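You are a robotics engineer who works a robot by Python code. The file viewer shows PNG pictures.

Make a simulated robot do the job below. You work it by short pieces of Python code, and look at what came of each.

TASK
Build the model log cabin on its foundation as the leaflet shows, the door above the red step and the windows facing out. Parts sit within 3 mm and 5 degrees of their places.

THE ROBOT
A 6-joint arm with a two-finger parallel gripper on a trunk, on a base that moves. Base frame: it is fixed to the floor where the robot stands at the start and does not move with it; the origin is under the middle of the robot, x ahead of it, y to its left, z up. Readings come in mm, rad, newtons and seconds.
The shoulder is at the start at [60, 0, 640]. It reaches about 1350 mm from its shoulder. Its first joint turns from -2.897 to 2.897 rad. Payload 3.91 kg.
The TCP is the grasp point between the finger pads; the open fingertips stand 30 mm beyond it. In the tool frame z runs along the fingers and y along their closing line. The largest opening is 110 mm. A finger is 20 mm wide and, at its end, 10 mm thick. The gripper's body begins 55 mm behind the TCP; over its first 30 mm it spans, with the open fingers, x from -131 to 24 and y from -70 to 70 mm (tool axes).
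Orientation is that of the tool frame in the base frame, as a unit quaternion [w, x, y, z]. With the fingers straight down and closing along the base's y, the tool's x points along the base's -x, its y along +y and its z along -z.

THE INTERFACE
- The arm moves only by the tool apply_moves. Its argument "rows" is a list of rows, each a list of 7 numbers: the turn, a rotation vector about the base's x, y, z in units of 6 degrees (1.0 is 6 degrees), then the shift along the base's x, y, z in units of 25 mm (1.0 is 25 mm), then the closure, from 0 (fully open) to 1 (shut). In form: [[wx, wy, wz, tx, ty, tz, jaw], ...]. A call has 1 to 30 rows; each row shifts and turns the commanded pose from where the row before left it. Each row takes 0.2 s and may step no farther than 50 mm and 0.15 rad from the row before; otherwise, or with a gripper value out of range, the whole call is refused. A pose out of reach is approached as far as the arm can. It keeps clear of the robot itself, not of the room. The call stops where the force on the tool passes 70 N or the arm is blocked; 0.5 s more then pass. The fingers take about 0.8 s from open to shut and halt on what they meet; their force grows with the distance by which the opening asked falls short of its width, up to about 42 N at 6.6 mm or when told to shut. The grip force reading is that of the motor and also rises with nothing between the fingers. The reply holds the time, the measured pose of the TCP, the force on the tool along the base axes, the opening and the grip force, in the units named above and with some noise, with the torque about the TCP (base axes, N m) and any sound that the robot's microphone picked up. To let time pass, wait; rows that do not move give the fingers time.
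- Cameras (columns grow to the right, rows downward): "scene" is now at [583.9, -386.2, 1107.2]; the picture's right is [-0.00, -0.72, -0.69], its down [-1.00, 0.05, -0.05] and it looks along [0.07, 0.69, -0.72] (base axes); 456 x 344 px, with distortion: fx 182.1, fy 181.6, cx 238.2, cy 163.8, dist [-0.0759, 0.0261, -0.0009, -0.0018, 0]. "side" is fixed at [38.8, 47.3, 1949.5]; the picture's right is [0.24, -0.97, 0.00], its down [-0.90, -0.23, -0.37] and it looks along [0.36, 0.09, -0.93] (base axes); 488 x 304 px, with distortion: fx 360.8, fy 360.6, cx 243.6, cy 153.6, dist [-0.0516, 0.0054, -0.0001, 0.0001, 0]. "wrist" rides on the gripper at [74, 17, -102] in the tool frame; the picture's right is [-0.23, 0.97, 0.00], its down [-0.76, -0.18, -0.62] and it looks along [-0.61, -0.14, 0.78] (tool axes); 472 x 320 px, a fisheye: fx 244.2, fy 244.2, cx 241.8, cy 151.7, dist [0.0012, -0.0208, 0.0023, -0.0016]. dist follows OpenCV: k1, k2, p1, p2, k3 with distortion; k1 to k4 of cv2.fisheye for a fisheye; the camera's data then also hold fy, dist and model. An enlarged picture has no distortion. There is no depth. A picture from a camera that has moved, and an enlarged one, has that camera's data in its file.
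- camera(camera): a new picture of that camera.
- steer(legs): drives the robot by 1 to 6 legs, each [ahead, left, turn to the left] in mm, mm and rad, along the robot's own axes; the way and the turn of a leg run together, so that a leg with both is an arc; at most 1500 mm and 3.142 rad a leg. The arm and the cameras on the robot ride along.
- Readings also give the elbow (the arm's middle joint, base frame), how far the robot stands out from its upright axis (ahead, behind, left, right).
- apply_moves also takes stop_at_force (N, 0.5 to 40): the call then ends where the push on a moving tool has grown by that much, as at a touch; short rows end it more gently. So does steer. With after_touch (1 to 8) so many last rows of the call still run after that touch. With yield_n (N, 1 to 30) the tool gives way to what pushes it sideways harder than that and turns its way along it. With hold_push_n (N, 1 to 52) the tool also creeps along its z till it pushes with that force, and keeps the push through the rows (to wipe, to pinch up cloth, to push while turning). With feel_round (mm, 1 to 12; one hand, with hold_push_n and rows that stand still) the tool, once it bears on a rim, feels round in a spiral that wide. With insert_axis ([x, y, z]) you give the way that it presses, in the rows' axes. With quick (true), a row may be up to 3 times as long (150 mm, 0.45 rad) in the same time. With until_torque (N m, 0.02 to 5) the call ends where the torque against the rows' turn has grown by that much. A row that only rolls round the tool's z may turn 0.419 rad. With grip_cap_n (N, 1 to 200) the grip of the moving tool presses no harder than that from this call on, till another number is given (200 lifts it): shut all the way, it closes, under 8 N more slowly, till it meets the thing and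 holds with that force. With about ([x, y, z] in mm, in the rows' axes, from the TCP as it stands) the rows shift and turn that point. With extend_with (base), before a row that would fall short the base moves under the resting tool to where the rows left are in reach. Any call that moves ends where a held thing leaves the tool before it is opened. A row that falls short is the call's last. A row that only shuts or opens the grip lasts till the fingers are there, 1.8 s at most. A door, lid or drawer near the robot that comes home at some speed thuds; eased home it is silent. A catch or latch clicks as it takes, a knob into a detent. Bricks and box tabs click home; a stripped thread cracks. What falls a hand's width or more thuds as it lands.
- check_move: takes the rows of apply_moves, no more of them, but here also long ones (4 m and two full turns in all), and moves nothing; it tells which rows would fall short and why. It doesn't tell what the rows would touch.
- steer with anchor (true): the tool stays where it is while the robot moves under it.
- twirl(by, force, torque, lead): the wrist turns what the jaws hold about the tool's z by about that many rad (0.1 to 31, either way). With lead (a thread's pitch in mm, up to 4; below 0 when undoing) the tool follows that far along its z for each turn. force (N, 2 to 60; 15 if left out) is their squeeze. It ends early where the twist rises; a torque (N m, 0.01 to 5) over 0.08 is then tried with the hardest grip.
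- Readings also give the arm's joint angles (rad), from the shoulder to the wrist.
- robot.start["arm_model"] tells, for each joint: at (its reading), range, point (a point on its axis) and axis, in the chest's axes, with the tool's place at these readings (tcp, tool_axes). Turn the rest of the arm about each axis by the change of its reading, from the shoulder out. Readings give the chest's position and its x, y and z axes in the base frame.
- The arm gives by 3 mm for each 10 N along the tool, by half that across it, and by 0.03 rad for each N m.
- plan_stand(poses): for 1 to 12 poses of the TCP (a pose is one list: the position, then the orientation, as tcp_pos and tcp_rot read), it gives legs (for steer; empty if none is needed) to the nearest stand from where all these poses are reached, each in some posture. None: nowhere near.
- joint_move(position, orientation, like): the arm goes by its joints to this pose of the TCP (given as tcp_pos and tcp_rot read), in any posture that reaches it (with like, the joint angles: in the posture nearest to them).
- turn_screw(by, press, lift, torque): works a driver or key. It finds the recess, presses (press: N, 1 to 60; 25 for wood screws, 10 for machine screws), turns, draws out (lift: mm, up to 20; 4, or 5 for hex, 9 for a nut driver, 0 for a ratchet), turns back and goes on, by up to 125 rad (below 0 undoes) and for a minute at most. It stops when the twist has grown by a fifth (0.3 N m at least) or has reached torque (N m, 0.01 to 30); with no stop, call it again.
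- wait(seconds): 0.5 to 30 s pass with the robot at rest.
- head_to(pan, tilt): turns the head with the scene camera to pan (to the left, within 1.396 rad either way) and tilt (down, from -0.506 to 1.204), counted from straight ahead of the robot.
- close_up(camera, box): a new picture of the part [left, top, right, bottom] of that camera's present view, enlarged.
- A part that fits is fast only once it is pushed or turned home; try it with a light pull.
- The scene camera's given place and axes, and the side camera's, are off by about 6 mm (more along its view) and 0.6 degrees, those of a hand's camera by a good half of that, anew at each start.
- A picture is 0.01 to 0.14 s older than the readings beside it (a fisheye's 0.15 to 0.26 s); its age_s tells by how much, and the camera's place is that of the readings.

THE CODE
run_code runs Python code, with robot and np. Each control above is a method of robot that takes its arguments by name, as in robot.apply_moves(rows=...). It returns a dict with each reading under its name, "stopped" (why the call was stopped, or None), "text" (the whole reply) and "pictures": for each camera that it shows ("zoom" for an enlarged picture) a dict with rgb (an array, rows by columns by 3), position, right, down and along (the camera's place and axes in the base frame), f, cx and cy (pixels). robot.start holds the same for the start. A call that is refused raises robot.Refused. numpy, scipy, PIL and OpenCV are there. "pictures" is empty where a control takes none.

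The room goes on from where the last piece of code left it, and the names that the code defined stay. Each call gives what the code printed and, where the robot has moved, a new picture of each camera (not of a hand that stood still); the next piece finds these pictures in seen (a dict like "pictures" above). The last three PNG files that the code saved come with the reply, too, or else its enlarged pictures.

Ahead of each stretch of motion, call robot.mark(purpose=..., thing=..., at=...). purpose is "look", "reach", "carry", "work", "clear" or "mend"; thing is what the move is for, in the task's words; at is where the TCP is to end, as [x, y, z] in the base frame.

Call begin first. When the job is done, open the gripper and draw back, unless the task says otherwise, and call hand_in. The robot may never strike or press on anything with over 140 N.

Request:
begin()

```text
The code runs in /workdir/runs/start0.
clock: 0.0
tcp_pos: [467.0, -452.4, 1045.2]
tcp_rot: [-0.001, 0.001, 1.0, 0.002]
force: [0.1, -0.2, -1.0]
ft_torque: [-0.02, 0.0, 0.0]
width: 109.9
gripper_force: 0.1
joint angles: [0.838, 0.016, 0.0, 1.602, 0.0, 1.524, -0.838]
elbow: [97.7, -41.4, 1231.9]
robot x, y, heading: [3.1, -2.3, 0.001]
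stands out: [600.0, 305.0, 305.0, 521.0]
chest position: [61.3, -1.7, 638.9]
chest axes: [[1.0, 0.0, -0.0024], [0.0, 1.0, 0.0016], [0.0024, -0.0016, 1.0]]
head pan, tilt: [0.766, -0.07]
at 0 s; pictures: scene, wrist, side
```

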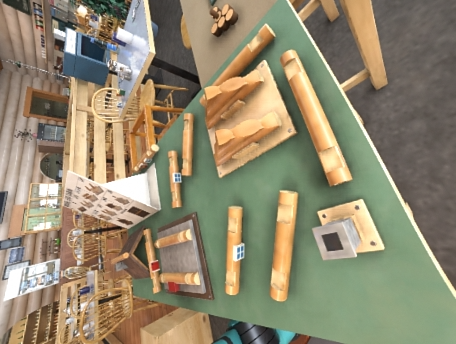

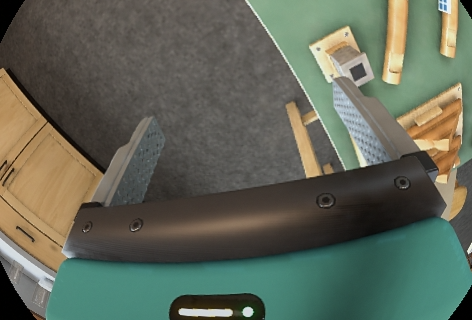

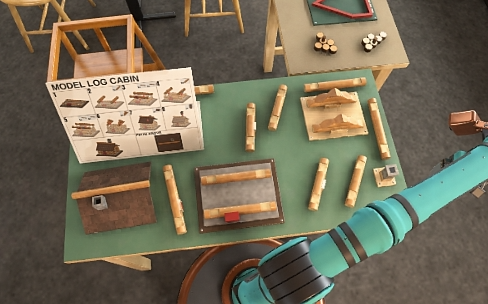

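```python
print(robot.start.keys())
for k,v in robot.start.items():
    if k not in ('pictures','text'): print(k,v)
for k,v in robot.start['pictures'].items():
    print(k,{a:b for a,b in v.items() if a!='rgb'})
r=robot.close_up(camera='side',box=[40,60,210,170])
print({a:b for a,b in r['pictures']['zoom'].items() if a!='rgb'}, r['pictures']['zoom']['rgb'].shape)
print(r['text'])
```

```text
dict_keys(['stopped', 'text', 'clock', 'tcp_pos', 'tcp_rot', 'force', 'ft_torque', 'width', 'gripper_force', 'joint angles', 'elbow', 'robot x, y, heading', 'stands out', 'chest position', 'chest axes', 'head pan, tilt', 'pictures', 'arm_model'])
stopped None
clock 0.0
tcp_pos [467.0, -452.4, 1045.2]
tcp_rot [-0.001, 0.001, 1.0, 0.002]
force [0.1, -0.2, -1.0]
ft_torque [-0.02, 0.0, 0.0]
width 109.9
gripper_force 0.1
joint angles [0.838, 0.016, 0.0, 1.602, 0.0, 1.524, -0.838]
elbow [97.7, -41.4, 1231.9]
robot x, y, heading [3.1, -2.3, 0.001]
stands out [600.0, 305.0, 305.0, 521.0]
chest position [61.3, -1.7, 638.9]
chest axes [[1.0, 0.0, -0.0024], [0.0, 1.0, 0.0016], [0.0024, -0.0016, 1.0]]
head pan, tilt [0.766, -0.07]
arm_model {'at': [0.83793, 0.01623, 0.0, 1.60169, -0.00035, 1.52332, -0.83811], 'range': [[-2.86234, 2.86234], [-1.46608, 2.05949], [0.0, 0.0], [0.03491, 2.56563], [-2.86234, 2.86234], [-2.00713, 2.00713], [-3.00197, 3.00197]], 'point': [[-1.2, 0.8, -149.3], [-1.5, 1.0, 0.7], [0.0, -0.8, 178.5], [34.4, -39.6, 592.8], [152.8, -171.1, 631.2], [401.5, -447.4, 614.7], [401.7, -447.6, 544.7]], 'axis': [[0.0024, -0.0016, -1.0], [0.7433, 0.669, 0.0007], [0.0, 0.0, 0.0], [0.7433, 0.669, 0.0007], [0.6683, -0.7425, -0.0444], [0.7433, 0.669, 0.0004], [0.0024, -0.002, -1.0]], 'slides': [False, False, False, False, False, False, False], 'tcp': [402.0, -447.8, 409.7], 'tool_axes':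 [[-1.0, -0.0002, -0.0024], [-0.0002, 1.0, -0.002], [0.0024, -0.002, -1.0]]}
scene {'position': array([ 583.9, -386.2, 1107.2]), 'right': array([-0.0016, -0.7191, -0.6949]), 'down': array([-0.9976,  0.0489, -0.0483]), 'along': array([ 0.0687,  0.6931, -0.7175]), 'f': 182.1, 'cx': 238.2, 'cy': 163.8, 'fy': 181.6, 'dist': array([-0.0759,  0.0261, -0.0009, -0.0018,  0.    ]), 'model': 'radial', 'age_s': 0.047}
wrist {'position': array([ 394.2, -435.4, 1147.8]), 'right': array([0.2261, 0.9741, 0.    ]), 'down': array([ 0.7636, -0.1773,  0.6208]), 'along': array([ 0.6047, -0.1403, -0.784 ]), 'f': 244.2, 'cx': 241.8, 'cy': 151.7, 'fy': 244.2, 'dist': array([ 0.0012, -0.0208,  0.0023, -0.0016]), 'model': 'fisheye', 'age_s': 0.2}
side {'position': array([  38.8,   47.3, 1949.5]), 'right': array([ 0.2429, -0.9701,  0.    ]), 'down': array([-0.9002, -0.2254, -0.3727]), 'along': array([ 0.3615,  0.0905, -0.928 ]), 'f': 360.8, 'cx': 243.6, 'cy': 153.6, 'fy': 360.6, 'dist': array([-0.0516,  0.0054, -0.0001,  0.0001,  0.    ]), 'model': 'radial', 'age_s': 0.039}
{'position': array([  38.8,   47.3, 1949.5]), 'right': array([ 0.2429, -0.9701,  0.    ]), 'down': array([-0.9002, -0.2254, -0.3727]), 'along': array([ 0.3615,  0.0905, -0.928 ]), 'f': 990.6, 'cx': 575.2, 'cy': 262.2, 'age_s': 0.039} (308, 488, 3)
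2.75 times; it has an f, cx and cy of its own
at 0 s; pictures: 002_zoom.png
```

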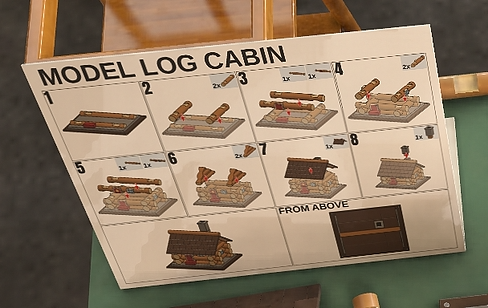

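```python
from PIL import Image
import cv2
def zoom(cam,box,name=None,scale=2):
    r=robot.close_up(camera=cam,box=box)
    p=r['pictures']['zoom']
    if name:
        im=Image.fromarray(p['rgb']); im=im.resize((im.width*scale,im.height*scale),Image.LANCZOS); im.save(name)
    return p
zoom('side',[48,72,128,122],'a.png')
zoom('side',[120,68,200,118],'b.png')
zoom('side',[60,102,140,152],'c.png')
```

```text
at 0 s; pictures: a.png, b.png, c.png
```

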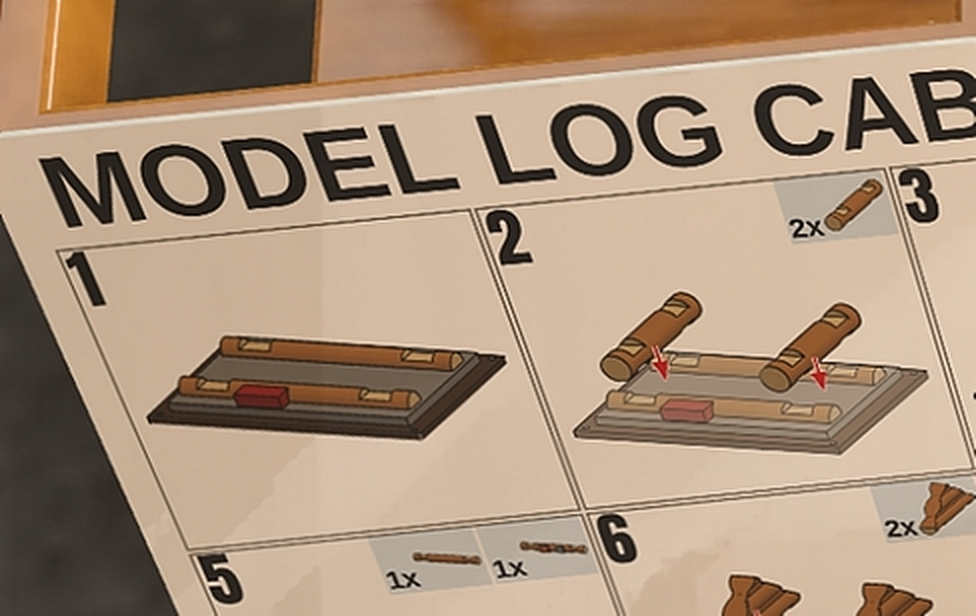

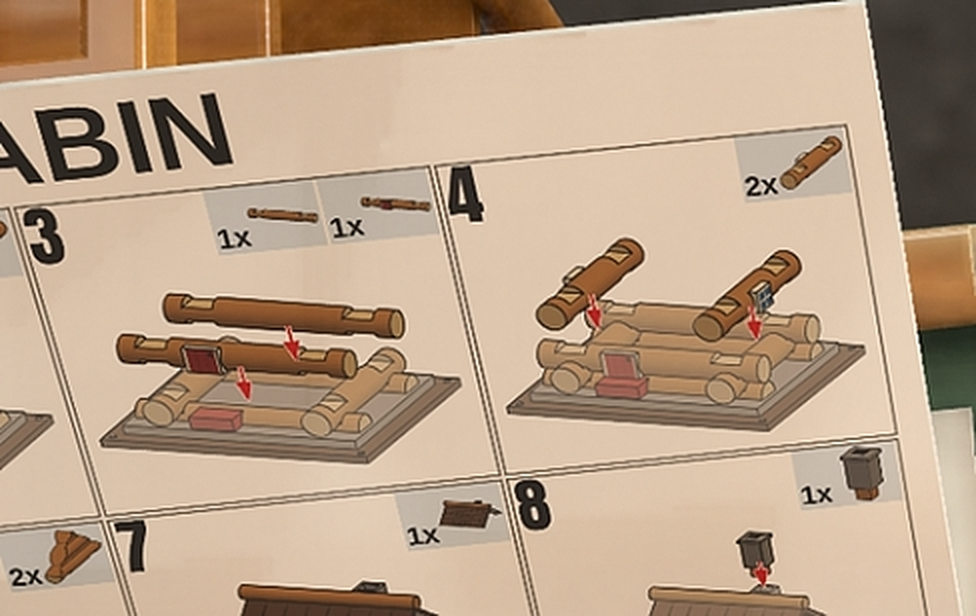

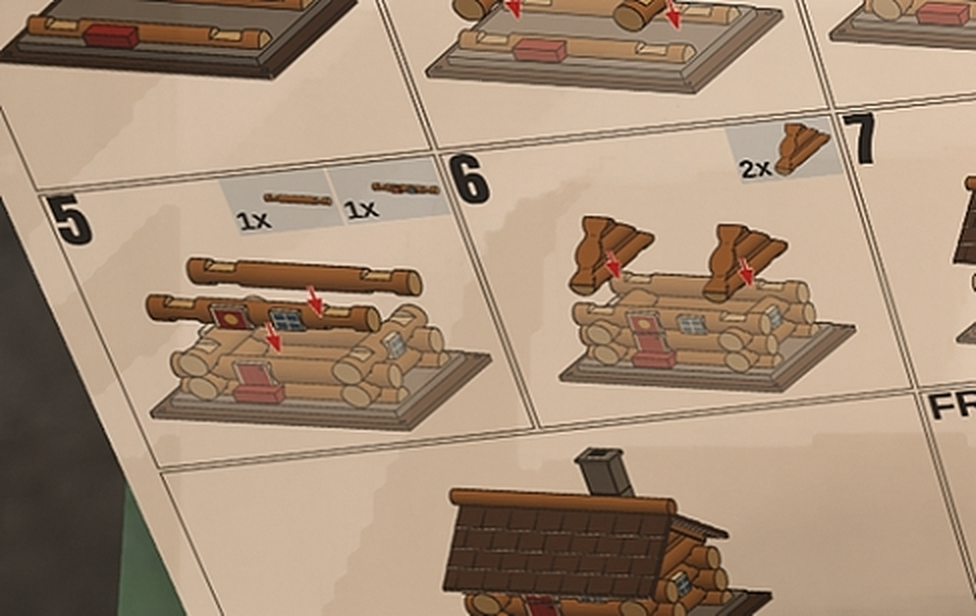

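```python
zoom('side',[125,98,205,148],'a.png')
zoom('side',[70,122,150,172],'b.png')
zoom('side',[130,115,210,165],'c.png')
```

```text
at 0 s; pictures: a.png, b.png, c.png
```

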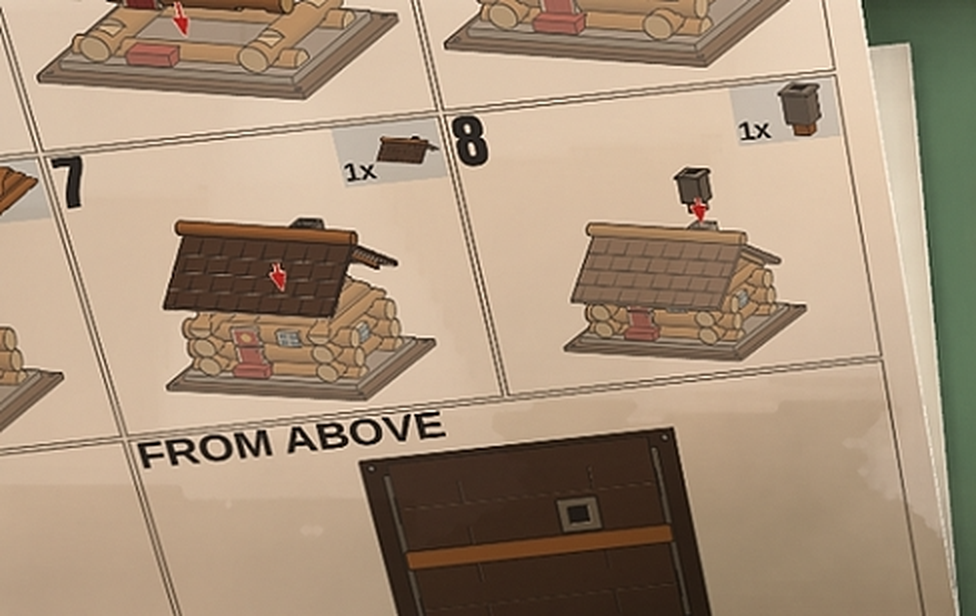

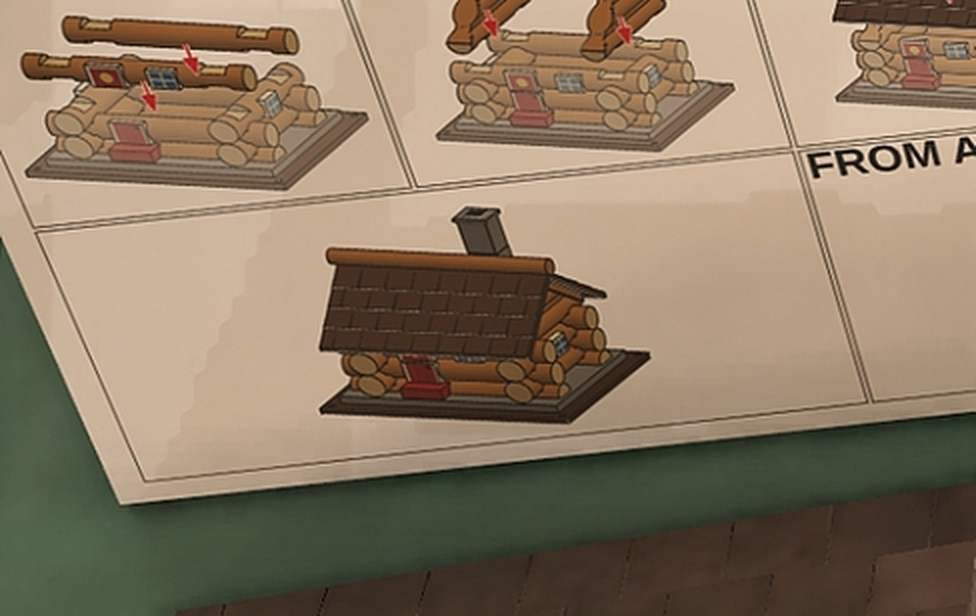

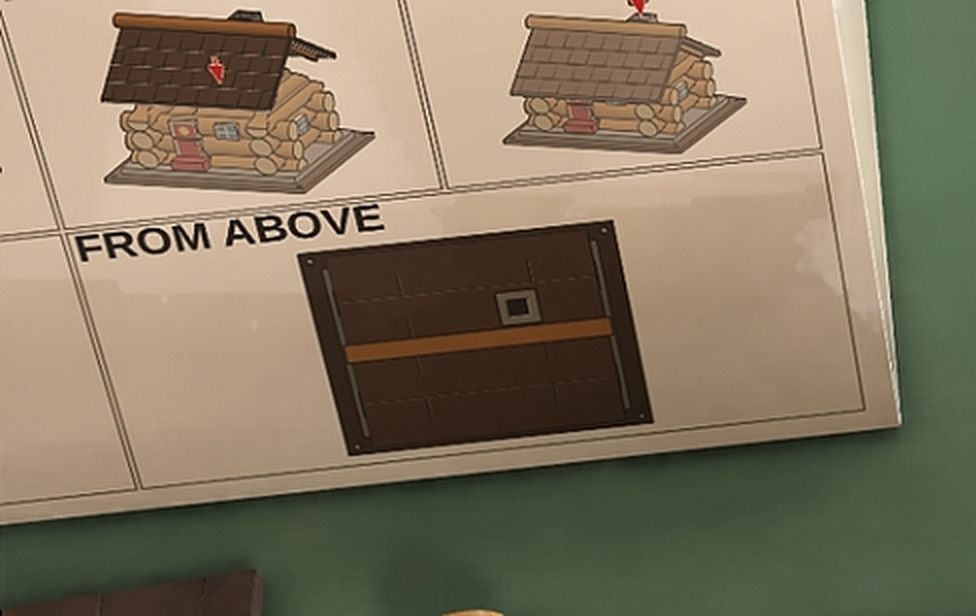

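```python
zoom('side',[55,140,215,240],'a.png')
zoom('side',[180,140,320,240],'b.png')
zoom('side',[230,70,410,215],'c.png')
```

```text
at 0 s; pictures: a.png, b.png, c.png
```

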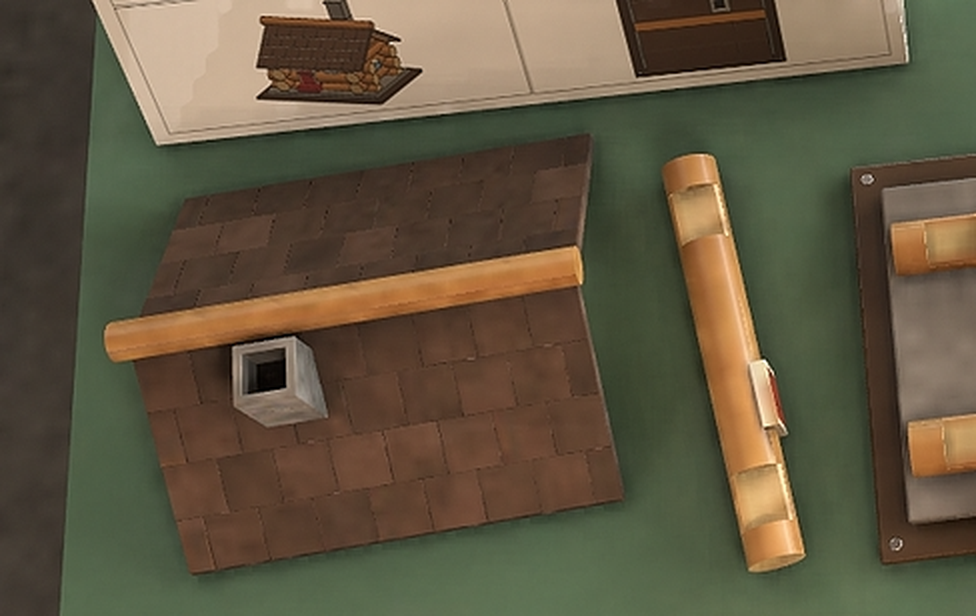

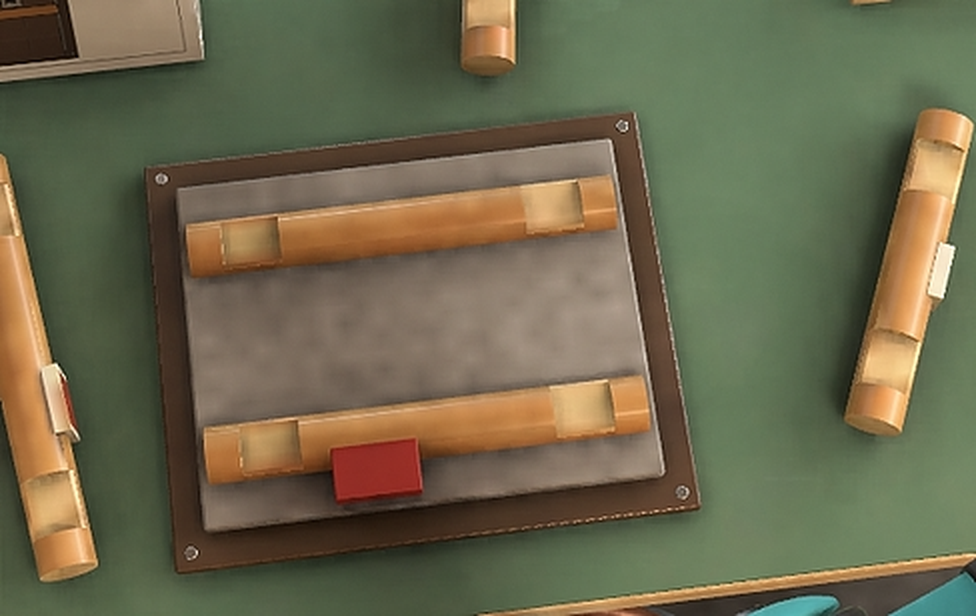

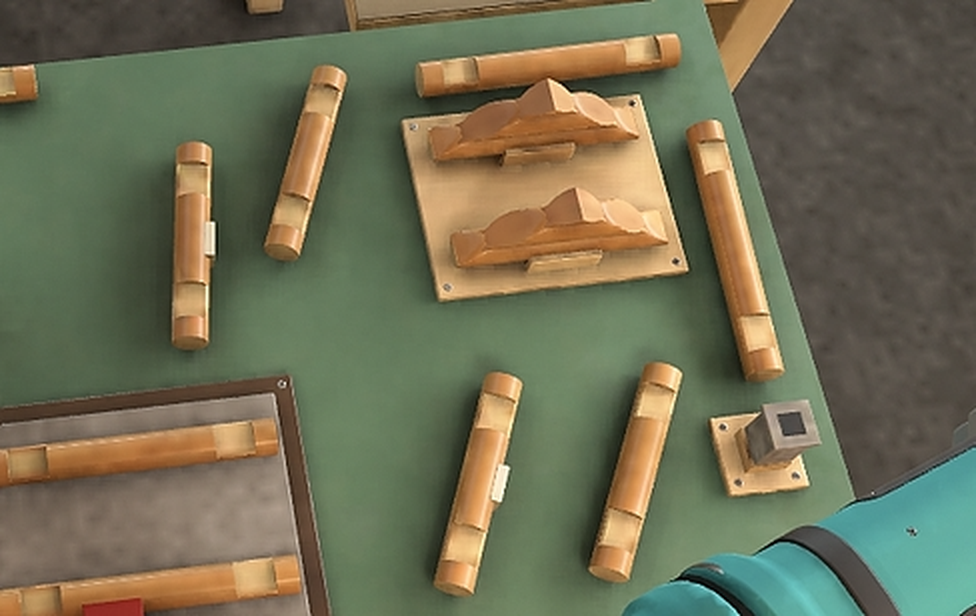

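```python
zoom('scene',[100,170,260,310],'a.png')
zoom('scene',[120,90,260,220],'b.png')
zoom('scene',[180,10,380,200],'c.png')
```

```text
at 0 s; pictures: a.png, b.png, c.png
```

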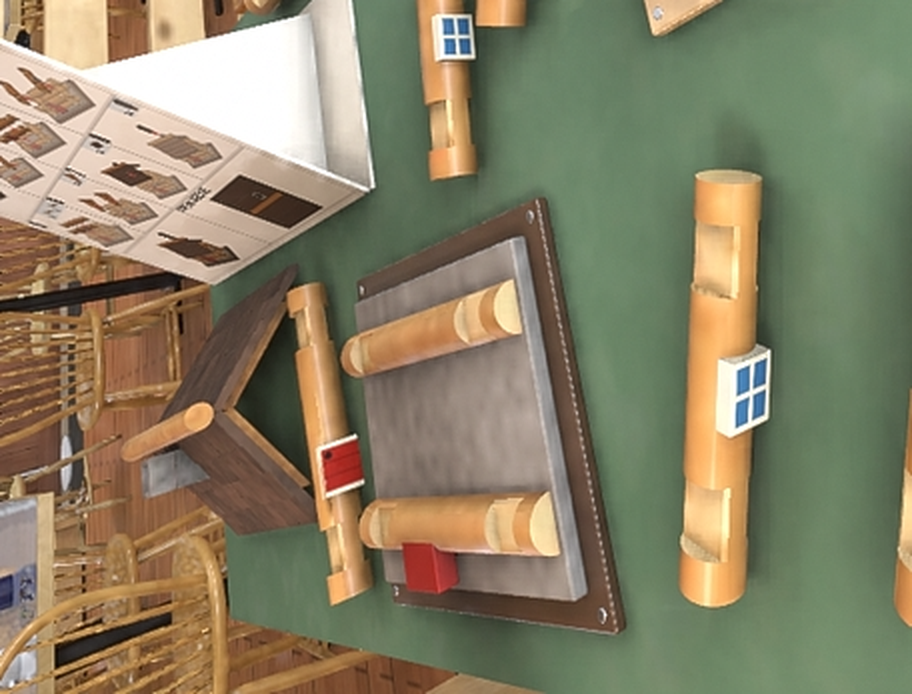

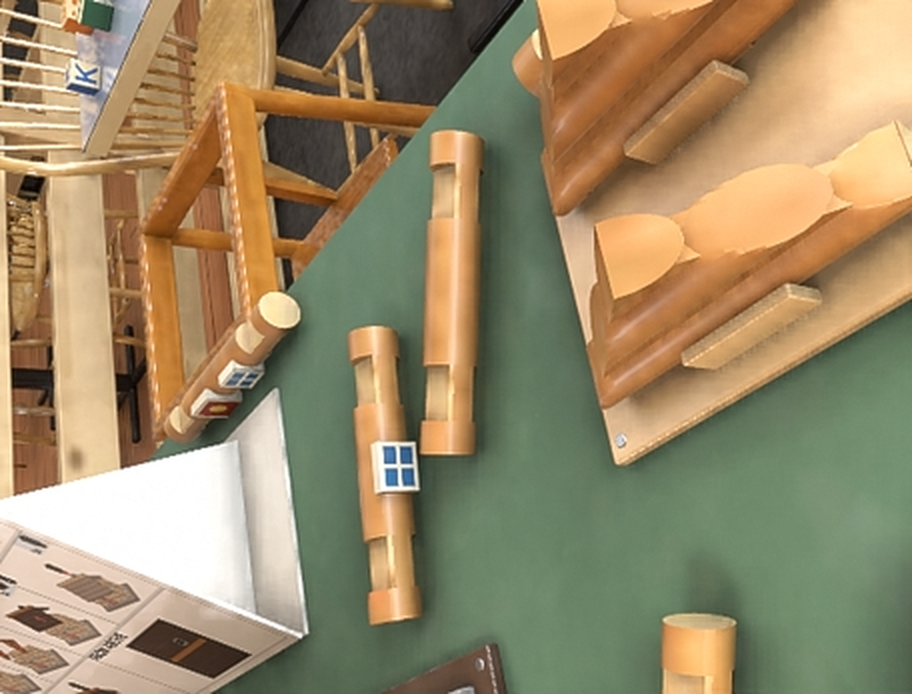

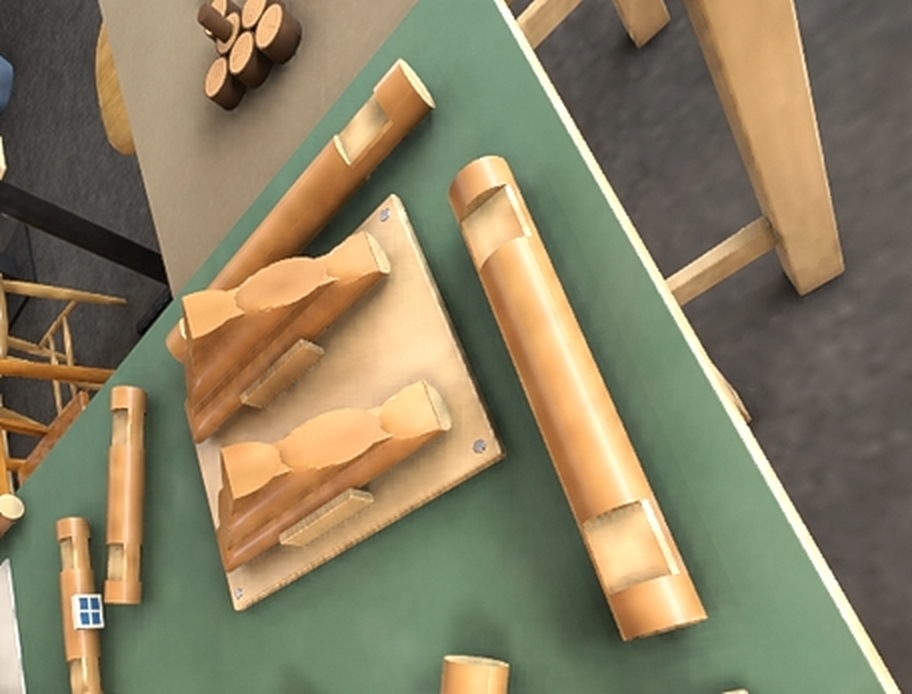

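```python
zoom('side',[368,90,488,210],'a.png')
zoom('side',[170,65,250,115],'b.png')
zoom('scene',[125,130,185,185],'c.png')
```

```text
at 0 s; pictures: a.png, b.png, c.png
```

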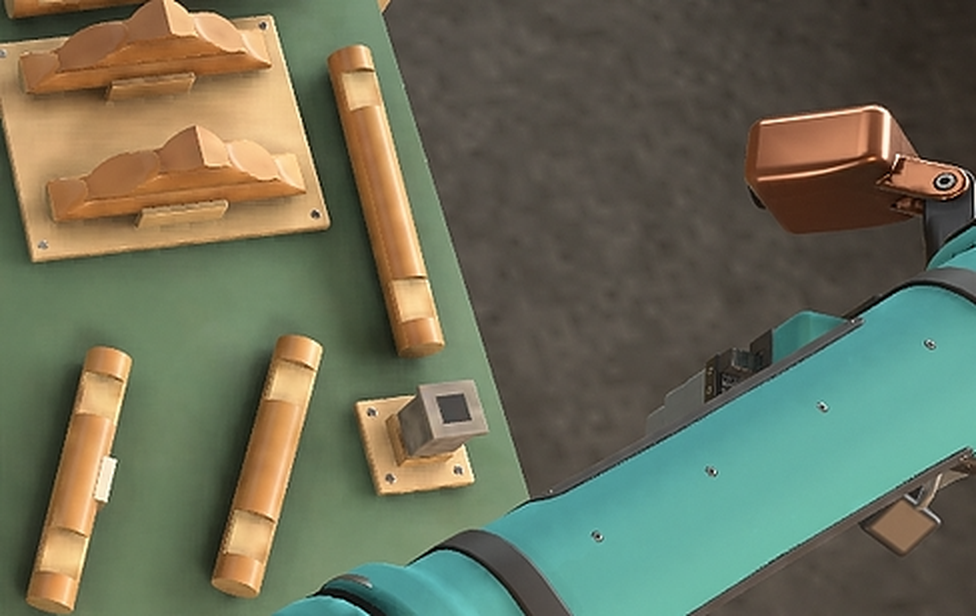

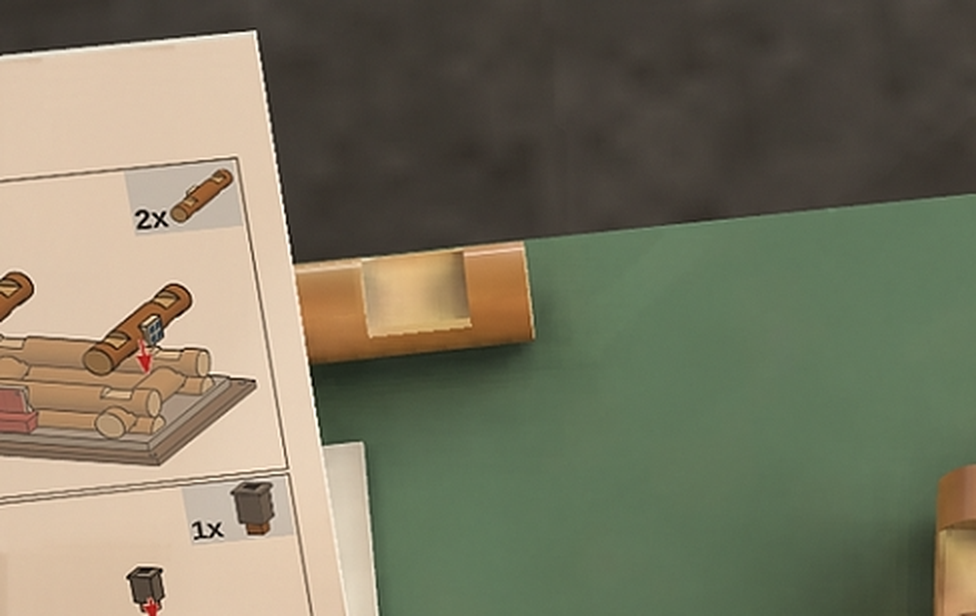

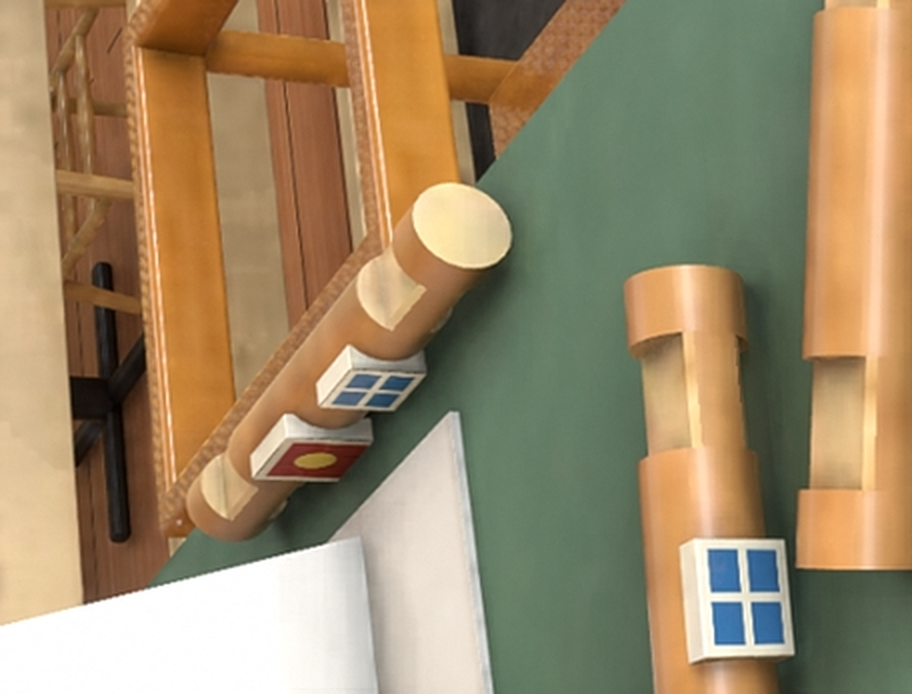

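```python
lib = r'''
import numpy as np, cv2, pickle
from PIL import Image, ImageDraw
from scipy.spatial.transform import Rotation as Rot
from scipy.optimize import least_squares
np.set_printoptions(precision=1,suppress=True,linewidth=150)
def q2R(q): return Rot.from_quat([q[1],q[2],q[3],q[0]]).as_matrix()
def R2q(R):
    x,y,z,w=Rot.from_matrix(R).as_quat(); return [w,x,y,z]
def camR(p):
    M=np.stack([p['right'],p['down'],p['along']],1).astype(float)
    U,S,Vt=np.linalg.svd(M); return U@Vt
def proj(p,X,R=None,t=None):
    X=np.atleast_2d(np.array(X,float))
    R=camR(p) if R is None else R; t=p['position'] if t is None else t
    c=(X-t)@R
    f=p['f']; fy=p.get('fy',f); m=p.get('model')
    if m=='fisheye':
        r=np.hypot(c[:,0],c[:,1]); th=np.arctan2(r,c[:,2]); k=p['dist']
        td=th*(1+k[0]*th**2+k[1]*th**4+k[2]*th**6+k[3]*th**8)
        x=c[:,0]/np.maximum(r,1e-9)*td; y=c[:,1]/np.maximum(r,1e-9)*td
    else:
        x=c[:,0]/c[:,2]; y=c[:,1]/c[:,2]
        if m=='radial':
            k1,k2,p1,p2,k3=p['dist']; r2=x*x+y*y; s=1+k1*r2+k2*r2**2+k3*r2**3
            x,y=x*s+2*p1*x*y+p2*(r2+2*x*x), y*s+p1*(r2+2*y*y)+2*p2*x*y
    return np.stack([f*x+p['cx'],fy*y+p['cy']],1)
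def ray(p,uv,R=None):
    R=camR(p) if R is None else R
    f=p['f']; fy=p.get('fy',f); m=p.get('model')
    K=np.array([[f,0,p['cx']],[0,fy,p['cy']],[0,0,1.]])
    a=np.array(uv,float).reshape(1,1,2)
    if m=='fisheye': n=cv2.fisheye.undistortPoints(a,K,np.array(p['dist'],float))[0,0]
    elif m=='radial': n=cv2.undistortPointsIter(a,K,np.array(p['dist'],float),None,None,(3,50,1e-9))[0,0]
    else: n=np.array([(uv[0]-p['cx'])/f,(uv[1]-p['cy'])/f])
    d=R@np.array([n[0],n[1],1.]); return d/np.linalg.norm(d)
def onz(p,uv,z):
    d=ray(p,uv); o=p['position']; return o+d*(z-o[2])/d[2]
def tri(obs):
    A=np.zeros((3,3)); b=np.zeros(3)
    for p,uv in obs:
        d=ray(p,uv); M=np.eye(3)-np.outer(d,d); A+=M; b+=M@p['position']
    X=np.linalg.solve(A,b)
    e=[np.linalg.norm(np.cross(X-p['position'],ray(p,uv))) for p,uv in obs]
    return X,np.array(e)
def up(p,s=2):
    q=dict(p); im=Image.fromarray(p['rgb']); q['rgb']=np.array(im.resize((im.width*s,im.height*s),Image.LANCZOS))
    q['f']=p['f']*s; q['cx']=(p['cx']+.5)*s-.5; q['cy']=(p['cy']+.5)*s-.5
    if 'fy' in p: q['fy']=p['fy']*s
    return q
def save(p,name): Image.fromarray(p['rgb'] if isinstance(p,dict) else p).save(name)
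'''
open('lib.py','w').write(lib); exec(lib)
def Z(cam,box,name=None):
    r=robot.close_up(camera=cam,box=[int(round(b)) for b in box]); p=up(r['pictures']['zoom']); p['cam']=cam
    if name: save(p,name)
    return p
s1=Z('side',[180,140,320,240]); c1=Z('scene',[100,170,260,310])
s2=Z('side',[230,70,410,215]); c2=Z('scene',[180,10,380,200]); s3=Z('side',[368,90,488,210])
for n,o in dict(fFR=[(s1,(622,126)),(c1,(531,216))],fNR=[(s1,(683,492)),(c1,(602,615))],fFL=[(s1,(161,179)),(c1,(362,288))],fNL=[(s1,(191,553)),(c1,(397,592))],
   gNL=[(s2,(446,288)),(c2,(239,594))],gNR=[(s2,(676,261)),(c2,(479,446))],gFR=[(s2,(633,103)),(c2,(384,215))]).items():
    print(n,*tri(o))
c3=Z('scene',[295,185,395,270],'a.png')
w3=Z('wrist',[295,15,395,95],'b.png')
s4=Z('side',[350,150,430,200],'c.png')
```

```text
fFR [474.6  59.4 826.5] [0.7 0.7]
fNR [285.6 -14.8 828.7] [2.4 2.4]
fFL [384.7 293.3 828.2] [0. 0.]
fNL [195.  219.  829.6] [2.5 2.5]
gNL [591.9 -52.4 823.4] [0.2 0.2]
gNR [ 664.7 -233.1  818.1] [0.1 0.1]
gFR [ 807.3 -178.7  821.6] [2.5 2.5]
at 0 s; pictures: a.png, b.png, c.png
```

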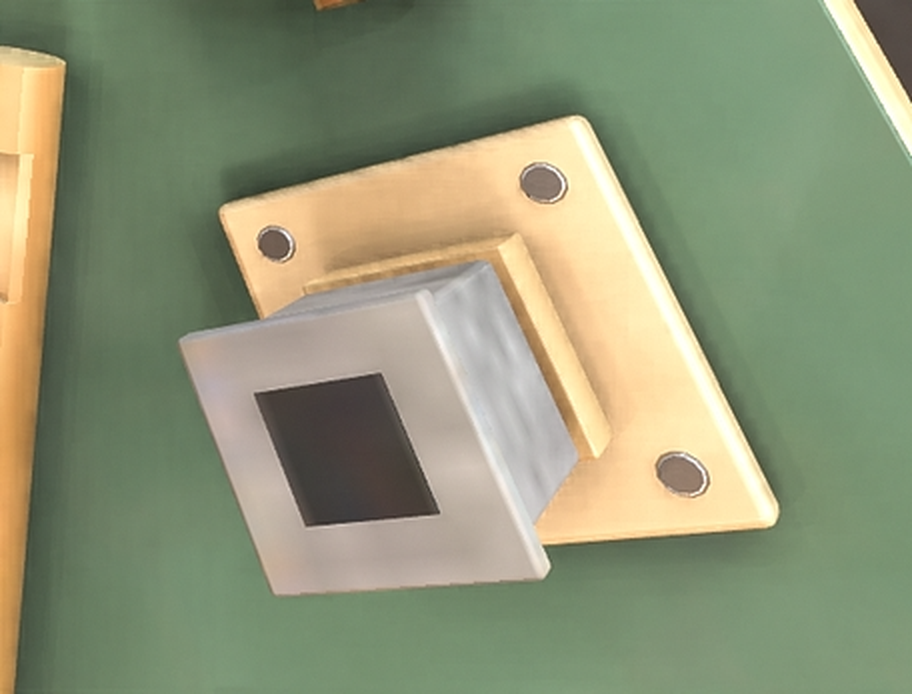

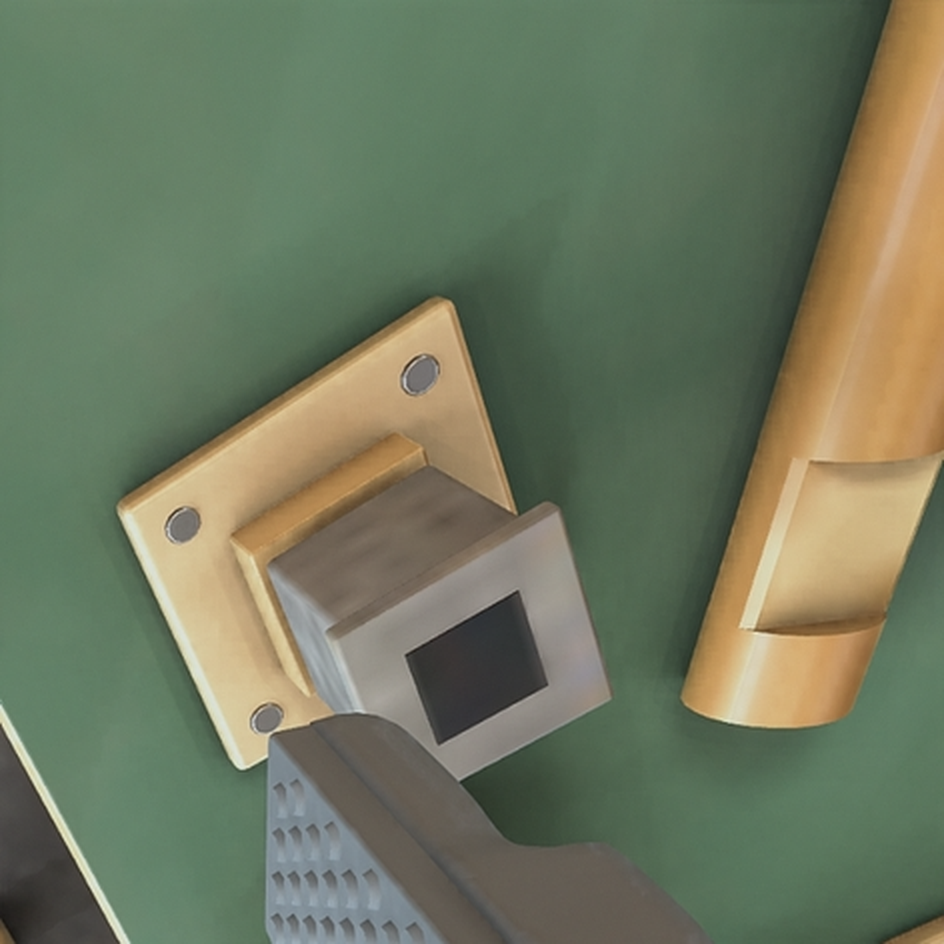

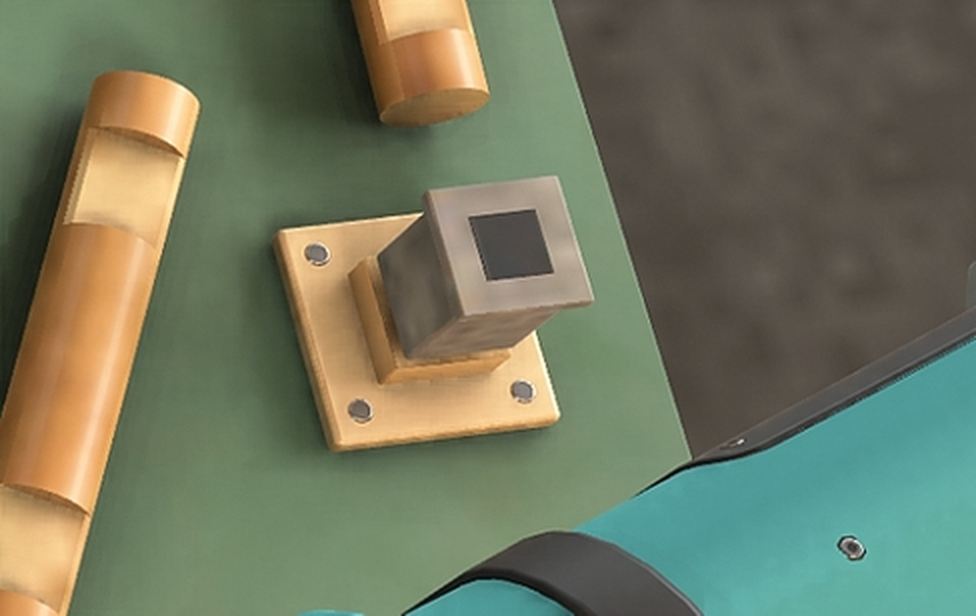

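```python
lib2 = r'''
OBS=[]   # (name, picture, uv)
def add(p,**kw):
    for n,uv in kw.items(): OBS.append((n,{k:v for k,v in p.items() if k!='rgb'},np.array(uv,float)))
CAL={c:np.zeros(6) for c in ('side','scene','wrist')}
def corr(p,cal=None):
    cal=CAL if cal is None else cal
    c=cal[p['cam']]; R=camR(p)
    return R@Rot.from_rotvec(c[:3]).as_matrix(), p['position']+R@c[3:]
def C(p):
    R,t=corr(p); q=dict(p); q['position']=t; q['right'],q['down'],q['along']=R.T; return q
'''
exec(lib2); open('lib2.py','w').write(lib2)
for p in (s1,s2,s3,s4): p['cam']='side'
add(s1,fFR=(622,126),fNR=(683,492),fFL=(161,179),fNL=(191,553))
add(c1,fFR=(531,216),fNR=(602,615),fFL=(362,288),fNL=(397,592))
add(s2,gNL=(446,288),gNR=(676,261),gFR=(633,103),gFL=(414,127))
add(c2,gNL=(239,594),gNR=(479,446),gFR=(384,215))
add(s4,cFL=(317,254),cNL=(360,410.5),cNR=(522.5,391),tFL=(469,216),tFR=(536,209),tNR=(553,273),tNL=(487,280))
add(c3,cFL=(276,243.5),cFR=(543.5,182.5),cNR=(683,474),tFL=(255,393),tFR=(383,373),tNR=(440,514),tNL=(305,526))
add(w3,cNL=(420.5,374),cNR=(182.5,525),cFR=(266.5,718.5),tNL=(518,590),tNR=(405,654),tFR=(439,745),tFL=(547,686))
def BA(verbose=True,planes=(('f',),('g',),('c',))):
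    names=sorted(set(o[0] for o in OBS)); cams=['side','scene','wrist']
    X0=[]
    for n in names:
        ob=[(C(p),uv) for m,p,uv in OBS if m==n]
        X0.append(tri(ob)[0] if len(ob)>1 else onz(ob[0][0],ob[0][1],822))
    x0=np.concatenate([np.concatenate([CAL[c] for c in cams]),np.ravel(X0)])
    def res(x):
        cal={c:x[6*i:6*i+6] for i,c in enumerate(cams)}; P=dict(zip(names,x[18:].reshape(-1,3))); r=[]
        for n,p,uv in OBS:
            R,t=corr(p,cal); d=np.linalg.norm(P[n]-t)
            r+=list((proj(p,P[n],R,t)[0]-uv)/p['f']*d/0.4)
        for c in cams:
            s=(0.0105,6.) if c!='wrist' else (0.006,3.5)
            r+=list(cal[c][:3]/s[0])+list(cal[c][3:]/s[1])
        for pl in planes:
            zs=np.array([P[n][2] for n in names if n[0] in pl and len(n)==3]); r+=list((zs-zs.mean())/0.2)
        return np.array(r)
    s=least_squares(res,x0,x_scale=np.r_[np.tile([.001]*3+[1]*3,3),np.ones(3*len(names))])
    for i,c in enumerate(cams): CAL[c]=s.x[6*i:6*i+6]
    P=dict(zip(names,s.x[18:].reshape(-1,3)))
    if verbose:
        for c in cams: print(c,np.degrees(CAL[c][:3]).round(2).tolist(),CAL[c][3:])
        for n in names: print(n,P[n])
        print('rms',np.sqrt(np.mean(s.fun[:2*len(OBS)]**2))*.4)
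    return P
P=BA()
def topview(p,z,x0,x1,y0,y1,s=1.0,ang=0):
    # image: up=+u, left=+v ; u,v rotated by ang
    us=np.arange(x1,x0,-s); vs=np.arange(y1,y0,-s); U,V=np.meshgrid(us,vs,indexing='ij')
    c,sn=np.cos(ang),np.sin(ang)
    X=np.stack([c*U-sn*V,sn*U+c*V,np.full(U.shape,z)],-1).reshape(-1,3)
    uv=proj(p,X).reshape(U.shape+(2,)).astype(np.float32)
    return cv2.remap(p['rgb'],uv[...,0],uv[...,1],cv2.INTER_CUBIC)
sall=Z('side',[50,50,420,270])
im=topview(C(sall),835,0,950,-450,750,1.0)
for x in range(0,950,100): cv2.line(im,(0,950-x),(1200,950-x),(255,255,255),1); cv2.putText(im,str(x),(0,950-x),0,.5,(255,255,0))
for y in range(-400,750,100): cv2.line(im,(750-y,0),(750-y,950),(255,255,255),1); cv2.putText(im,str(y),(750-y,15),0,.5,(255,255,0))
save(im,'a.png')
```

```text
side [-0.09, -0.13, 0.21] [ 9.1 -0.3 -6.5]
scene [0.25, -0.22, 0.11] [-0.1  6.8  1.9]
wrist [-0.1, 0.06, 0.17] [3.  0.3 2.2]
cFL [ 520.3 -291.2  831.8]
cFR [ 536.6 -333.9  831.8]
cNL [ 477.6 -307.4  831.8]
cNR [ 494.  -350.2  831.8]
fFL [383.9 287.  832.7]
fFR [472.3  52.4 832.6]
fNL [194.9 214.4 832.7]
fNR [285.1 -19.6 832.8]
gFL [728.6  -7.  832. ]
gFR [ 796.4 -184.5  832.1]
gNL [587.  -59.6 832. ]
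gNR [ 655.5 -238.3  832. ]
tFL [ 512.4 -309.7  897. ]
tFR [ 518.6 -326.4  897.1]
tNL [ 495.7 -315.9  896.8]
tNR [ 501.9 -332.5  896.6]
rms 0.17736389313481768
at 0 s; pictures: a.png
```

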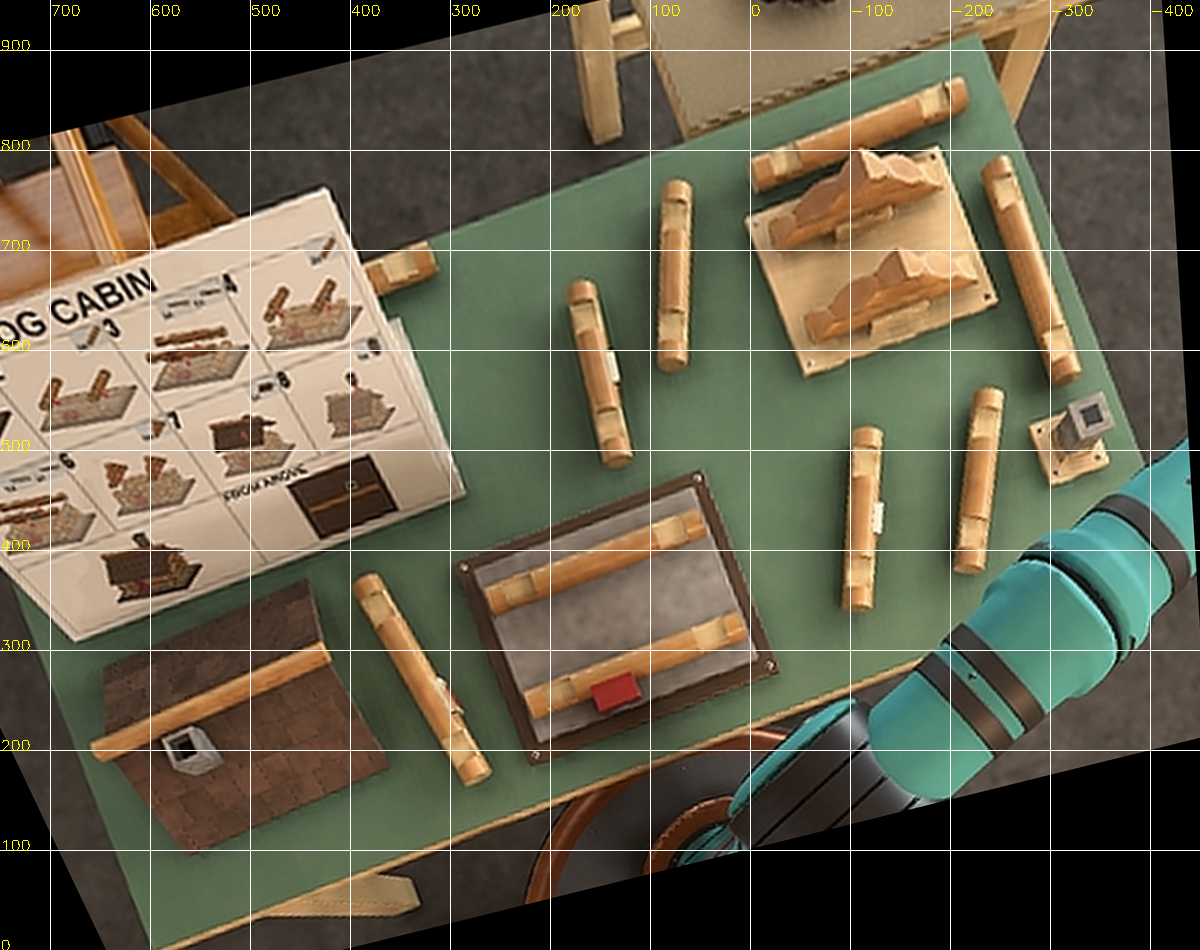

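```python
lib3 = r'''
def box_around(cam,X,m=6,pic=None):
    p=dict(pic if pic is not None else robot.camera(camera=cam)['pictures'][cam]); p['cam']=cam
    uv=proj(C(p),X); H,W=p['rgb'].shape[:2]
    l,t=uv.min(0)-m; r,b=uv.max(0)+m
    return [max(0,l),max(0,t),min(W,r),min(H,b)]
def woodscore(rgb):
    a=cv2.GaussianBlur(rgb.astype(np.float32),(0,0),1.0); return (a[...,0]-a[...,1])
def cyl_pts(c,d,L,r,n=72):
    d=np.array(d,float); d/=np.linalg.norm(d); e1=np.cross([0,0,1.],d); e1/=np.linalg.norm(e1); e2=np.cross(d,e1)
    a=np.linspace(0,2*np.pi,n,endpoint=False); ring=r*(np.cos(a)[:,None]*e1+np.sin(a)[:,None]*e2)
    return np.vstack([c+d*L/2+ring,c-d*L/2+ring])
from scipy.spatial import ConvexHull
from scipy.ndimage import map_coordinates
def hull_sd(uv,pts):
    h=ConvexHull(uv); return (pts@h.equations[:,:2].T+h.equations[:,2]).max(1)
def hull_samples(uv,step=4):
    h=ConvexHull(uv); V=uv[h.vertices]; V=np.vstack([V,V[:1]]); seg=np.diff(V,axis=0); l=np.linalg.norm(seg,axis=1); s=np.r_[0,np.cumsum(l)]
    t=np.arange(0,s[-1],step); i=np.searchsorted(s,t,side='right')-1
    p=V[i]+seg[i]*((t-s[i])/l[i])[:,None]; n=np.stack([seg[i,1],-seg[i,0]],1)/l[i][:,None]
    return p,n
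def edge_pts(p,uv,rng,score=None,mind=12):
    sc=woodscore(p['rgb']) if score is None else score
    P,N=hull_samples(uv); ts=np.arange(-rng,rng+.01,.5); out=[]
    H,W=sc.shape
    for a,n in zip(P,N):
        q=a+ts[:,None]*n
        if q[:,0].min()<2 or q[:,1].min()<2 or q[:,0].max()>W-3 or q[:,1].max()>H-3: continue
        v=map_coordinates(sc,[q[:,1],q[:,0]],order=1); g=-(v[6:]-v[:-6]); k=np.argmax(g)
        if g[k]<mind or k==0 or k==len(g)-1: continue
        k0=k+3; lo=v[min(k0+8,len(v)-1)]
        if lo>8: continue
        den=g[k-1]-2*g[k]+g[k+1]; dk=0.5*(g[k-1]-g[k+1])/den if den<0 else 0
        out.append(a+(ts[k0]+.5*dk)*n)
    return np.array(out).reshape(-1,2)
def dirv(a): return np.array([np.cos(np.radians(a)),np.sin(np.radians(a)),0.])
def draw(p,uvs,col=(255,0,255),im=None,r=1):
    im=p['rgb'].copy() if im is None else im
    for u in np.atleast_2d(uvs):
        if np.all(np.abs(u)<1e4): cv2.circle(im,(int(round(u[0]*16)),int(round(u[1]*16))),r*16,col,-1,cv2.LINE_AA,4)
    return im
def poly(im,uv,col=(255,0,255),closed=True):
    cv2.polylines(im,[np.round(np.array(uv)*16).astype(np.int32)],closed,col,1,cv2.LINE_AA,4); return im
def fitlog(pics,x0,free,rngs=(8,4,2.5),show=None):
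    # x=(cx,cy,cz,yaw,L,r,pitch)
    x=np.array(list(x0)+[0]*(7-len(x0)),float); free=list(free)
    def pts(x):
        d=dirv(x[3])*np.cos(np.radians(x[6])); d[2]=np.sin(np.radians(x[6])); return cyl_pts(x[:3],d,x[4],x[5])
    ps=[C(p) for p in pics]
    for rg in rngs:
        E=[];S=[]
        for p in ps:
            mmpx=np.linalg.norm(x[:3]-p['position'])/p['f']; S.append(mmpx)
            E.append(edge_pts(p,proj(p,pts(x)),max(rg/mmpx,8)))
        def res(y):
            z=x.copy(); z[free]=y
            return np.concatenate([hull_sd(proj(p,pts(z)),e)*s for p,e,s in zip(ps,E,S) if len(e)])
        s=least_squares(res,x[free],loss='cauchy',f_scale=max(rg/8,.25),diff_step=None); x[free]=s.x
    if show:
        ims=[]
        for p,e in zip(ps,E):
            uv=proj(p,pts(x)); im=draw(p,e,(0,255,255)); poly(im,uv[ConvexHull(uv).vertices]); ims.append(im)
        save(hcat(ims),show)
    return x,np.median(np.abs(s.fun)),[len(e) for e in E]
def hcat(ims):
    H=max(i.shape[0] for i in ims); return np.hstack([np.pad(i,((0,H-i.shape[0]),(0,0),(0,0))) for i in ims])
'''
exec(lib3); open('lib3.py','w').write(lib3)
LOG0=dict(S1=(470,-228,841,-6.5,184,14.5),S2=(675,75,841,-1,184,14.5),WA=(430,-112,841,-3,184,14.5),WB=(577,150,841,12,184,14.5),
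 L1=(680,-281,841,-18,234,14.5),L2=(817,-110,841,111,234,14.5),D1=(272,327,841,31,234,14.5))
LP={}
for n,x in LOG0.items():
    X=cyl_pts(np.array(x[:3]),dirv(x[3]),x[4]+16,x[5]+6)
    LP[n]=[Z(c,box_around(c,X,3)) for c in ('side','scene')]
    print(n,*fitlog(LP[n],x,range(6),show={'S1':'a.png','L1':'b.png','D1':'c.png'}.get(n)))
```

```text
S1 [ 500.7 -231.8  839.    -6.6  243.9   14.6    0. ] 0.08481363815685353 [256, 294]
S2 [2106.2   36.7  839.7   -1.5 3048.9   14.6    0. ] 0.24829438887578778 [253, 202]
WA [ 427.7 -111.5  839.3   -3.4  174.7   14.5    0. ] 0.1768411620941098 [250, 304]
WB [685.3 174.8 839.8  12.5 406.3  14.6   0. ] 0.08329266550096337 [224, 177]
L1 [ 721.8 -292.6  839.7  -16.9   98.8   15.7    0. ] 1.2212048167561924 [12, 13]
L2 [ 810.9 -106.9  840.3  111.5  223.7   14.5    0. ] 0.06860374815848339 [410, 230]
D1 [268.5 326.6 840.2  30.  224.8  14.6   0. ] 0.11445340134412668 [263, 165]
at 0 s; pictures: a.png, b.png, c.png
```

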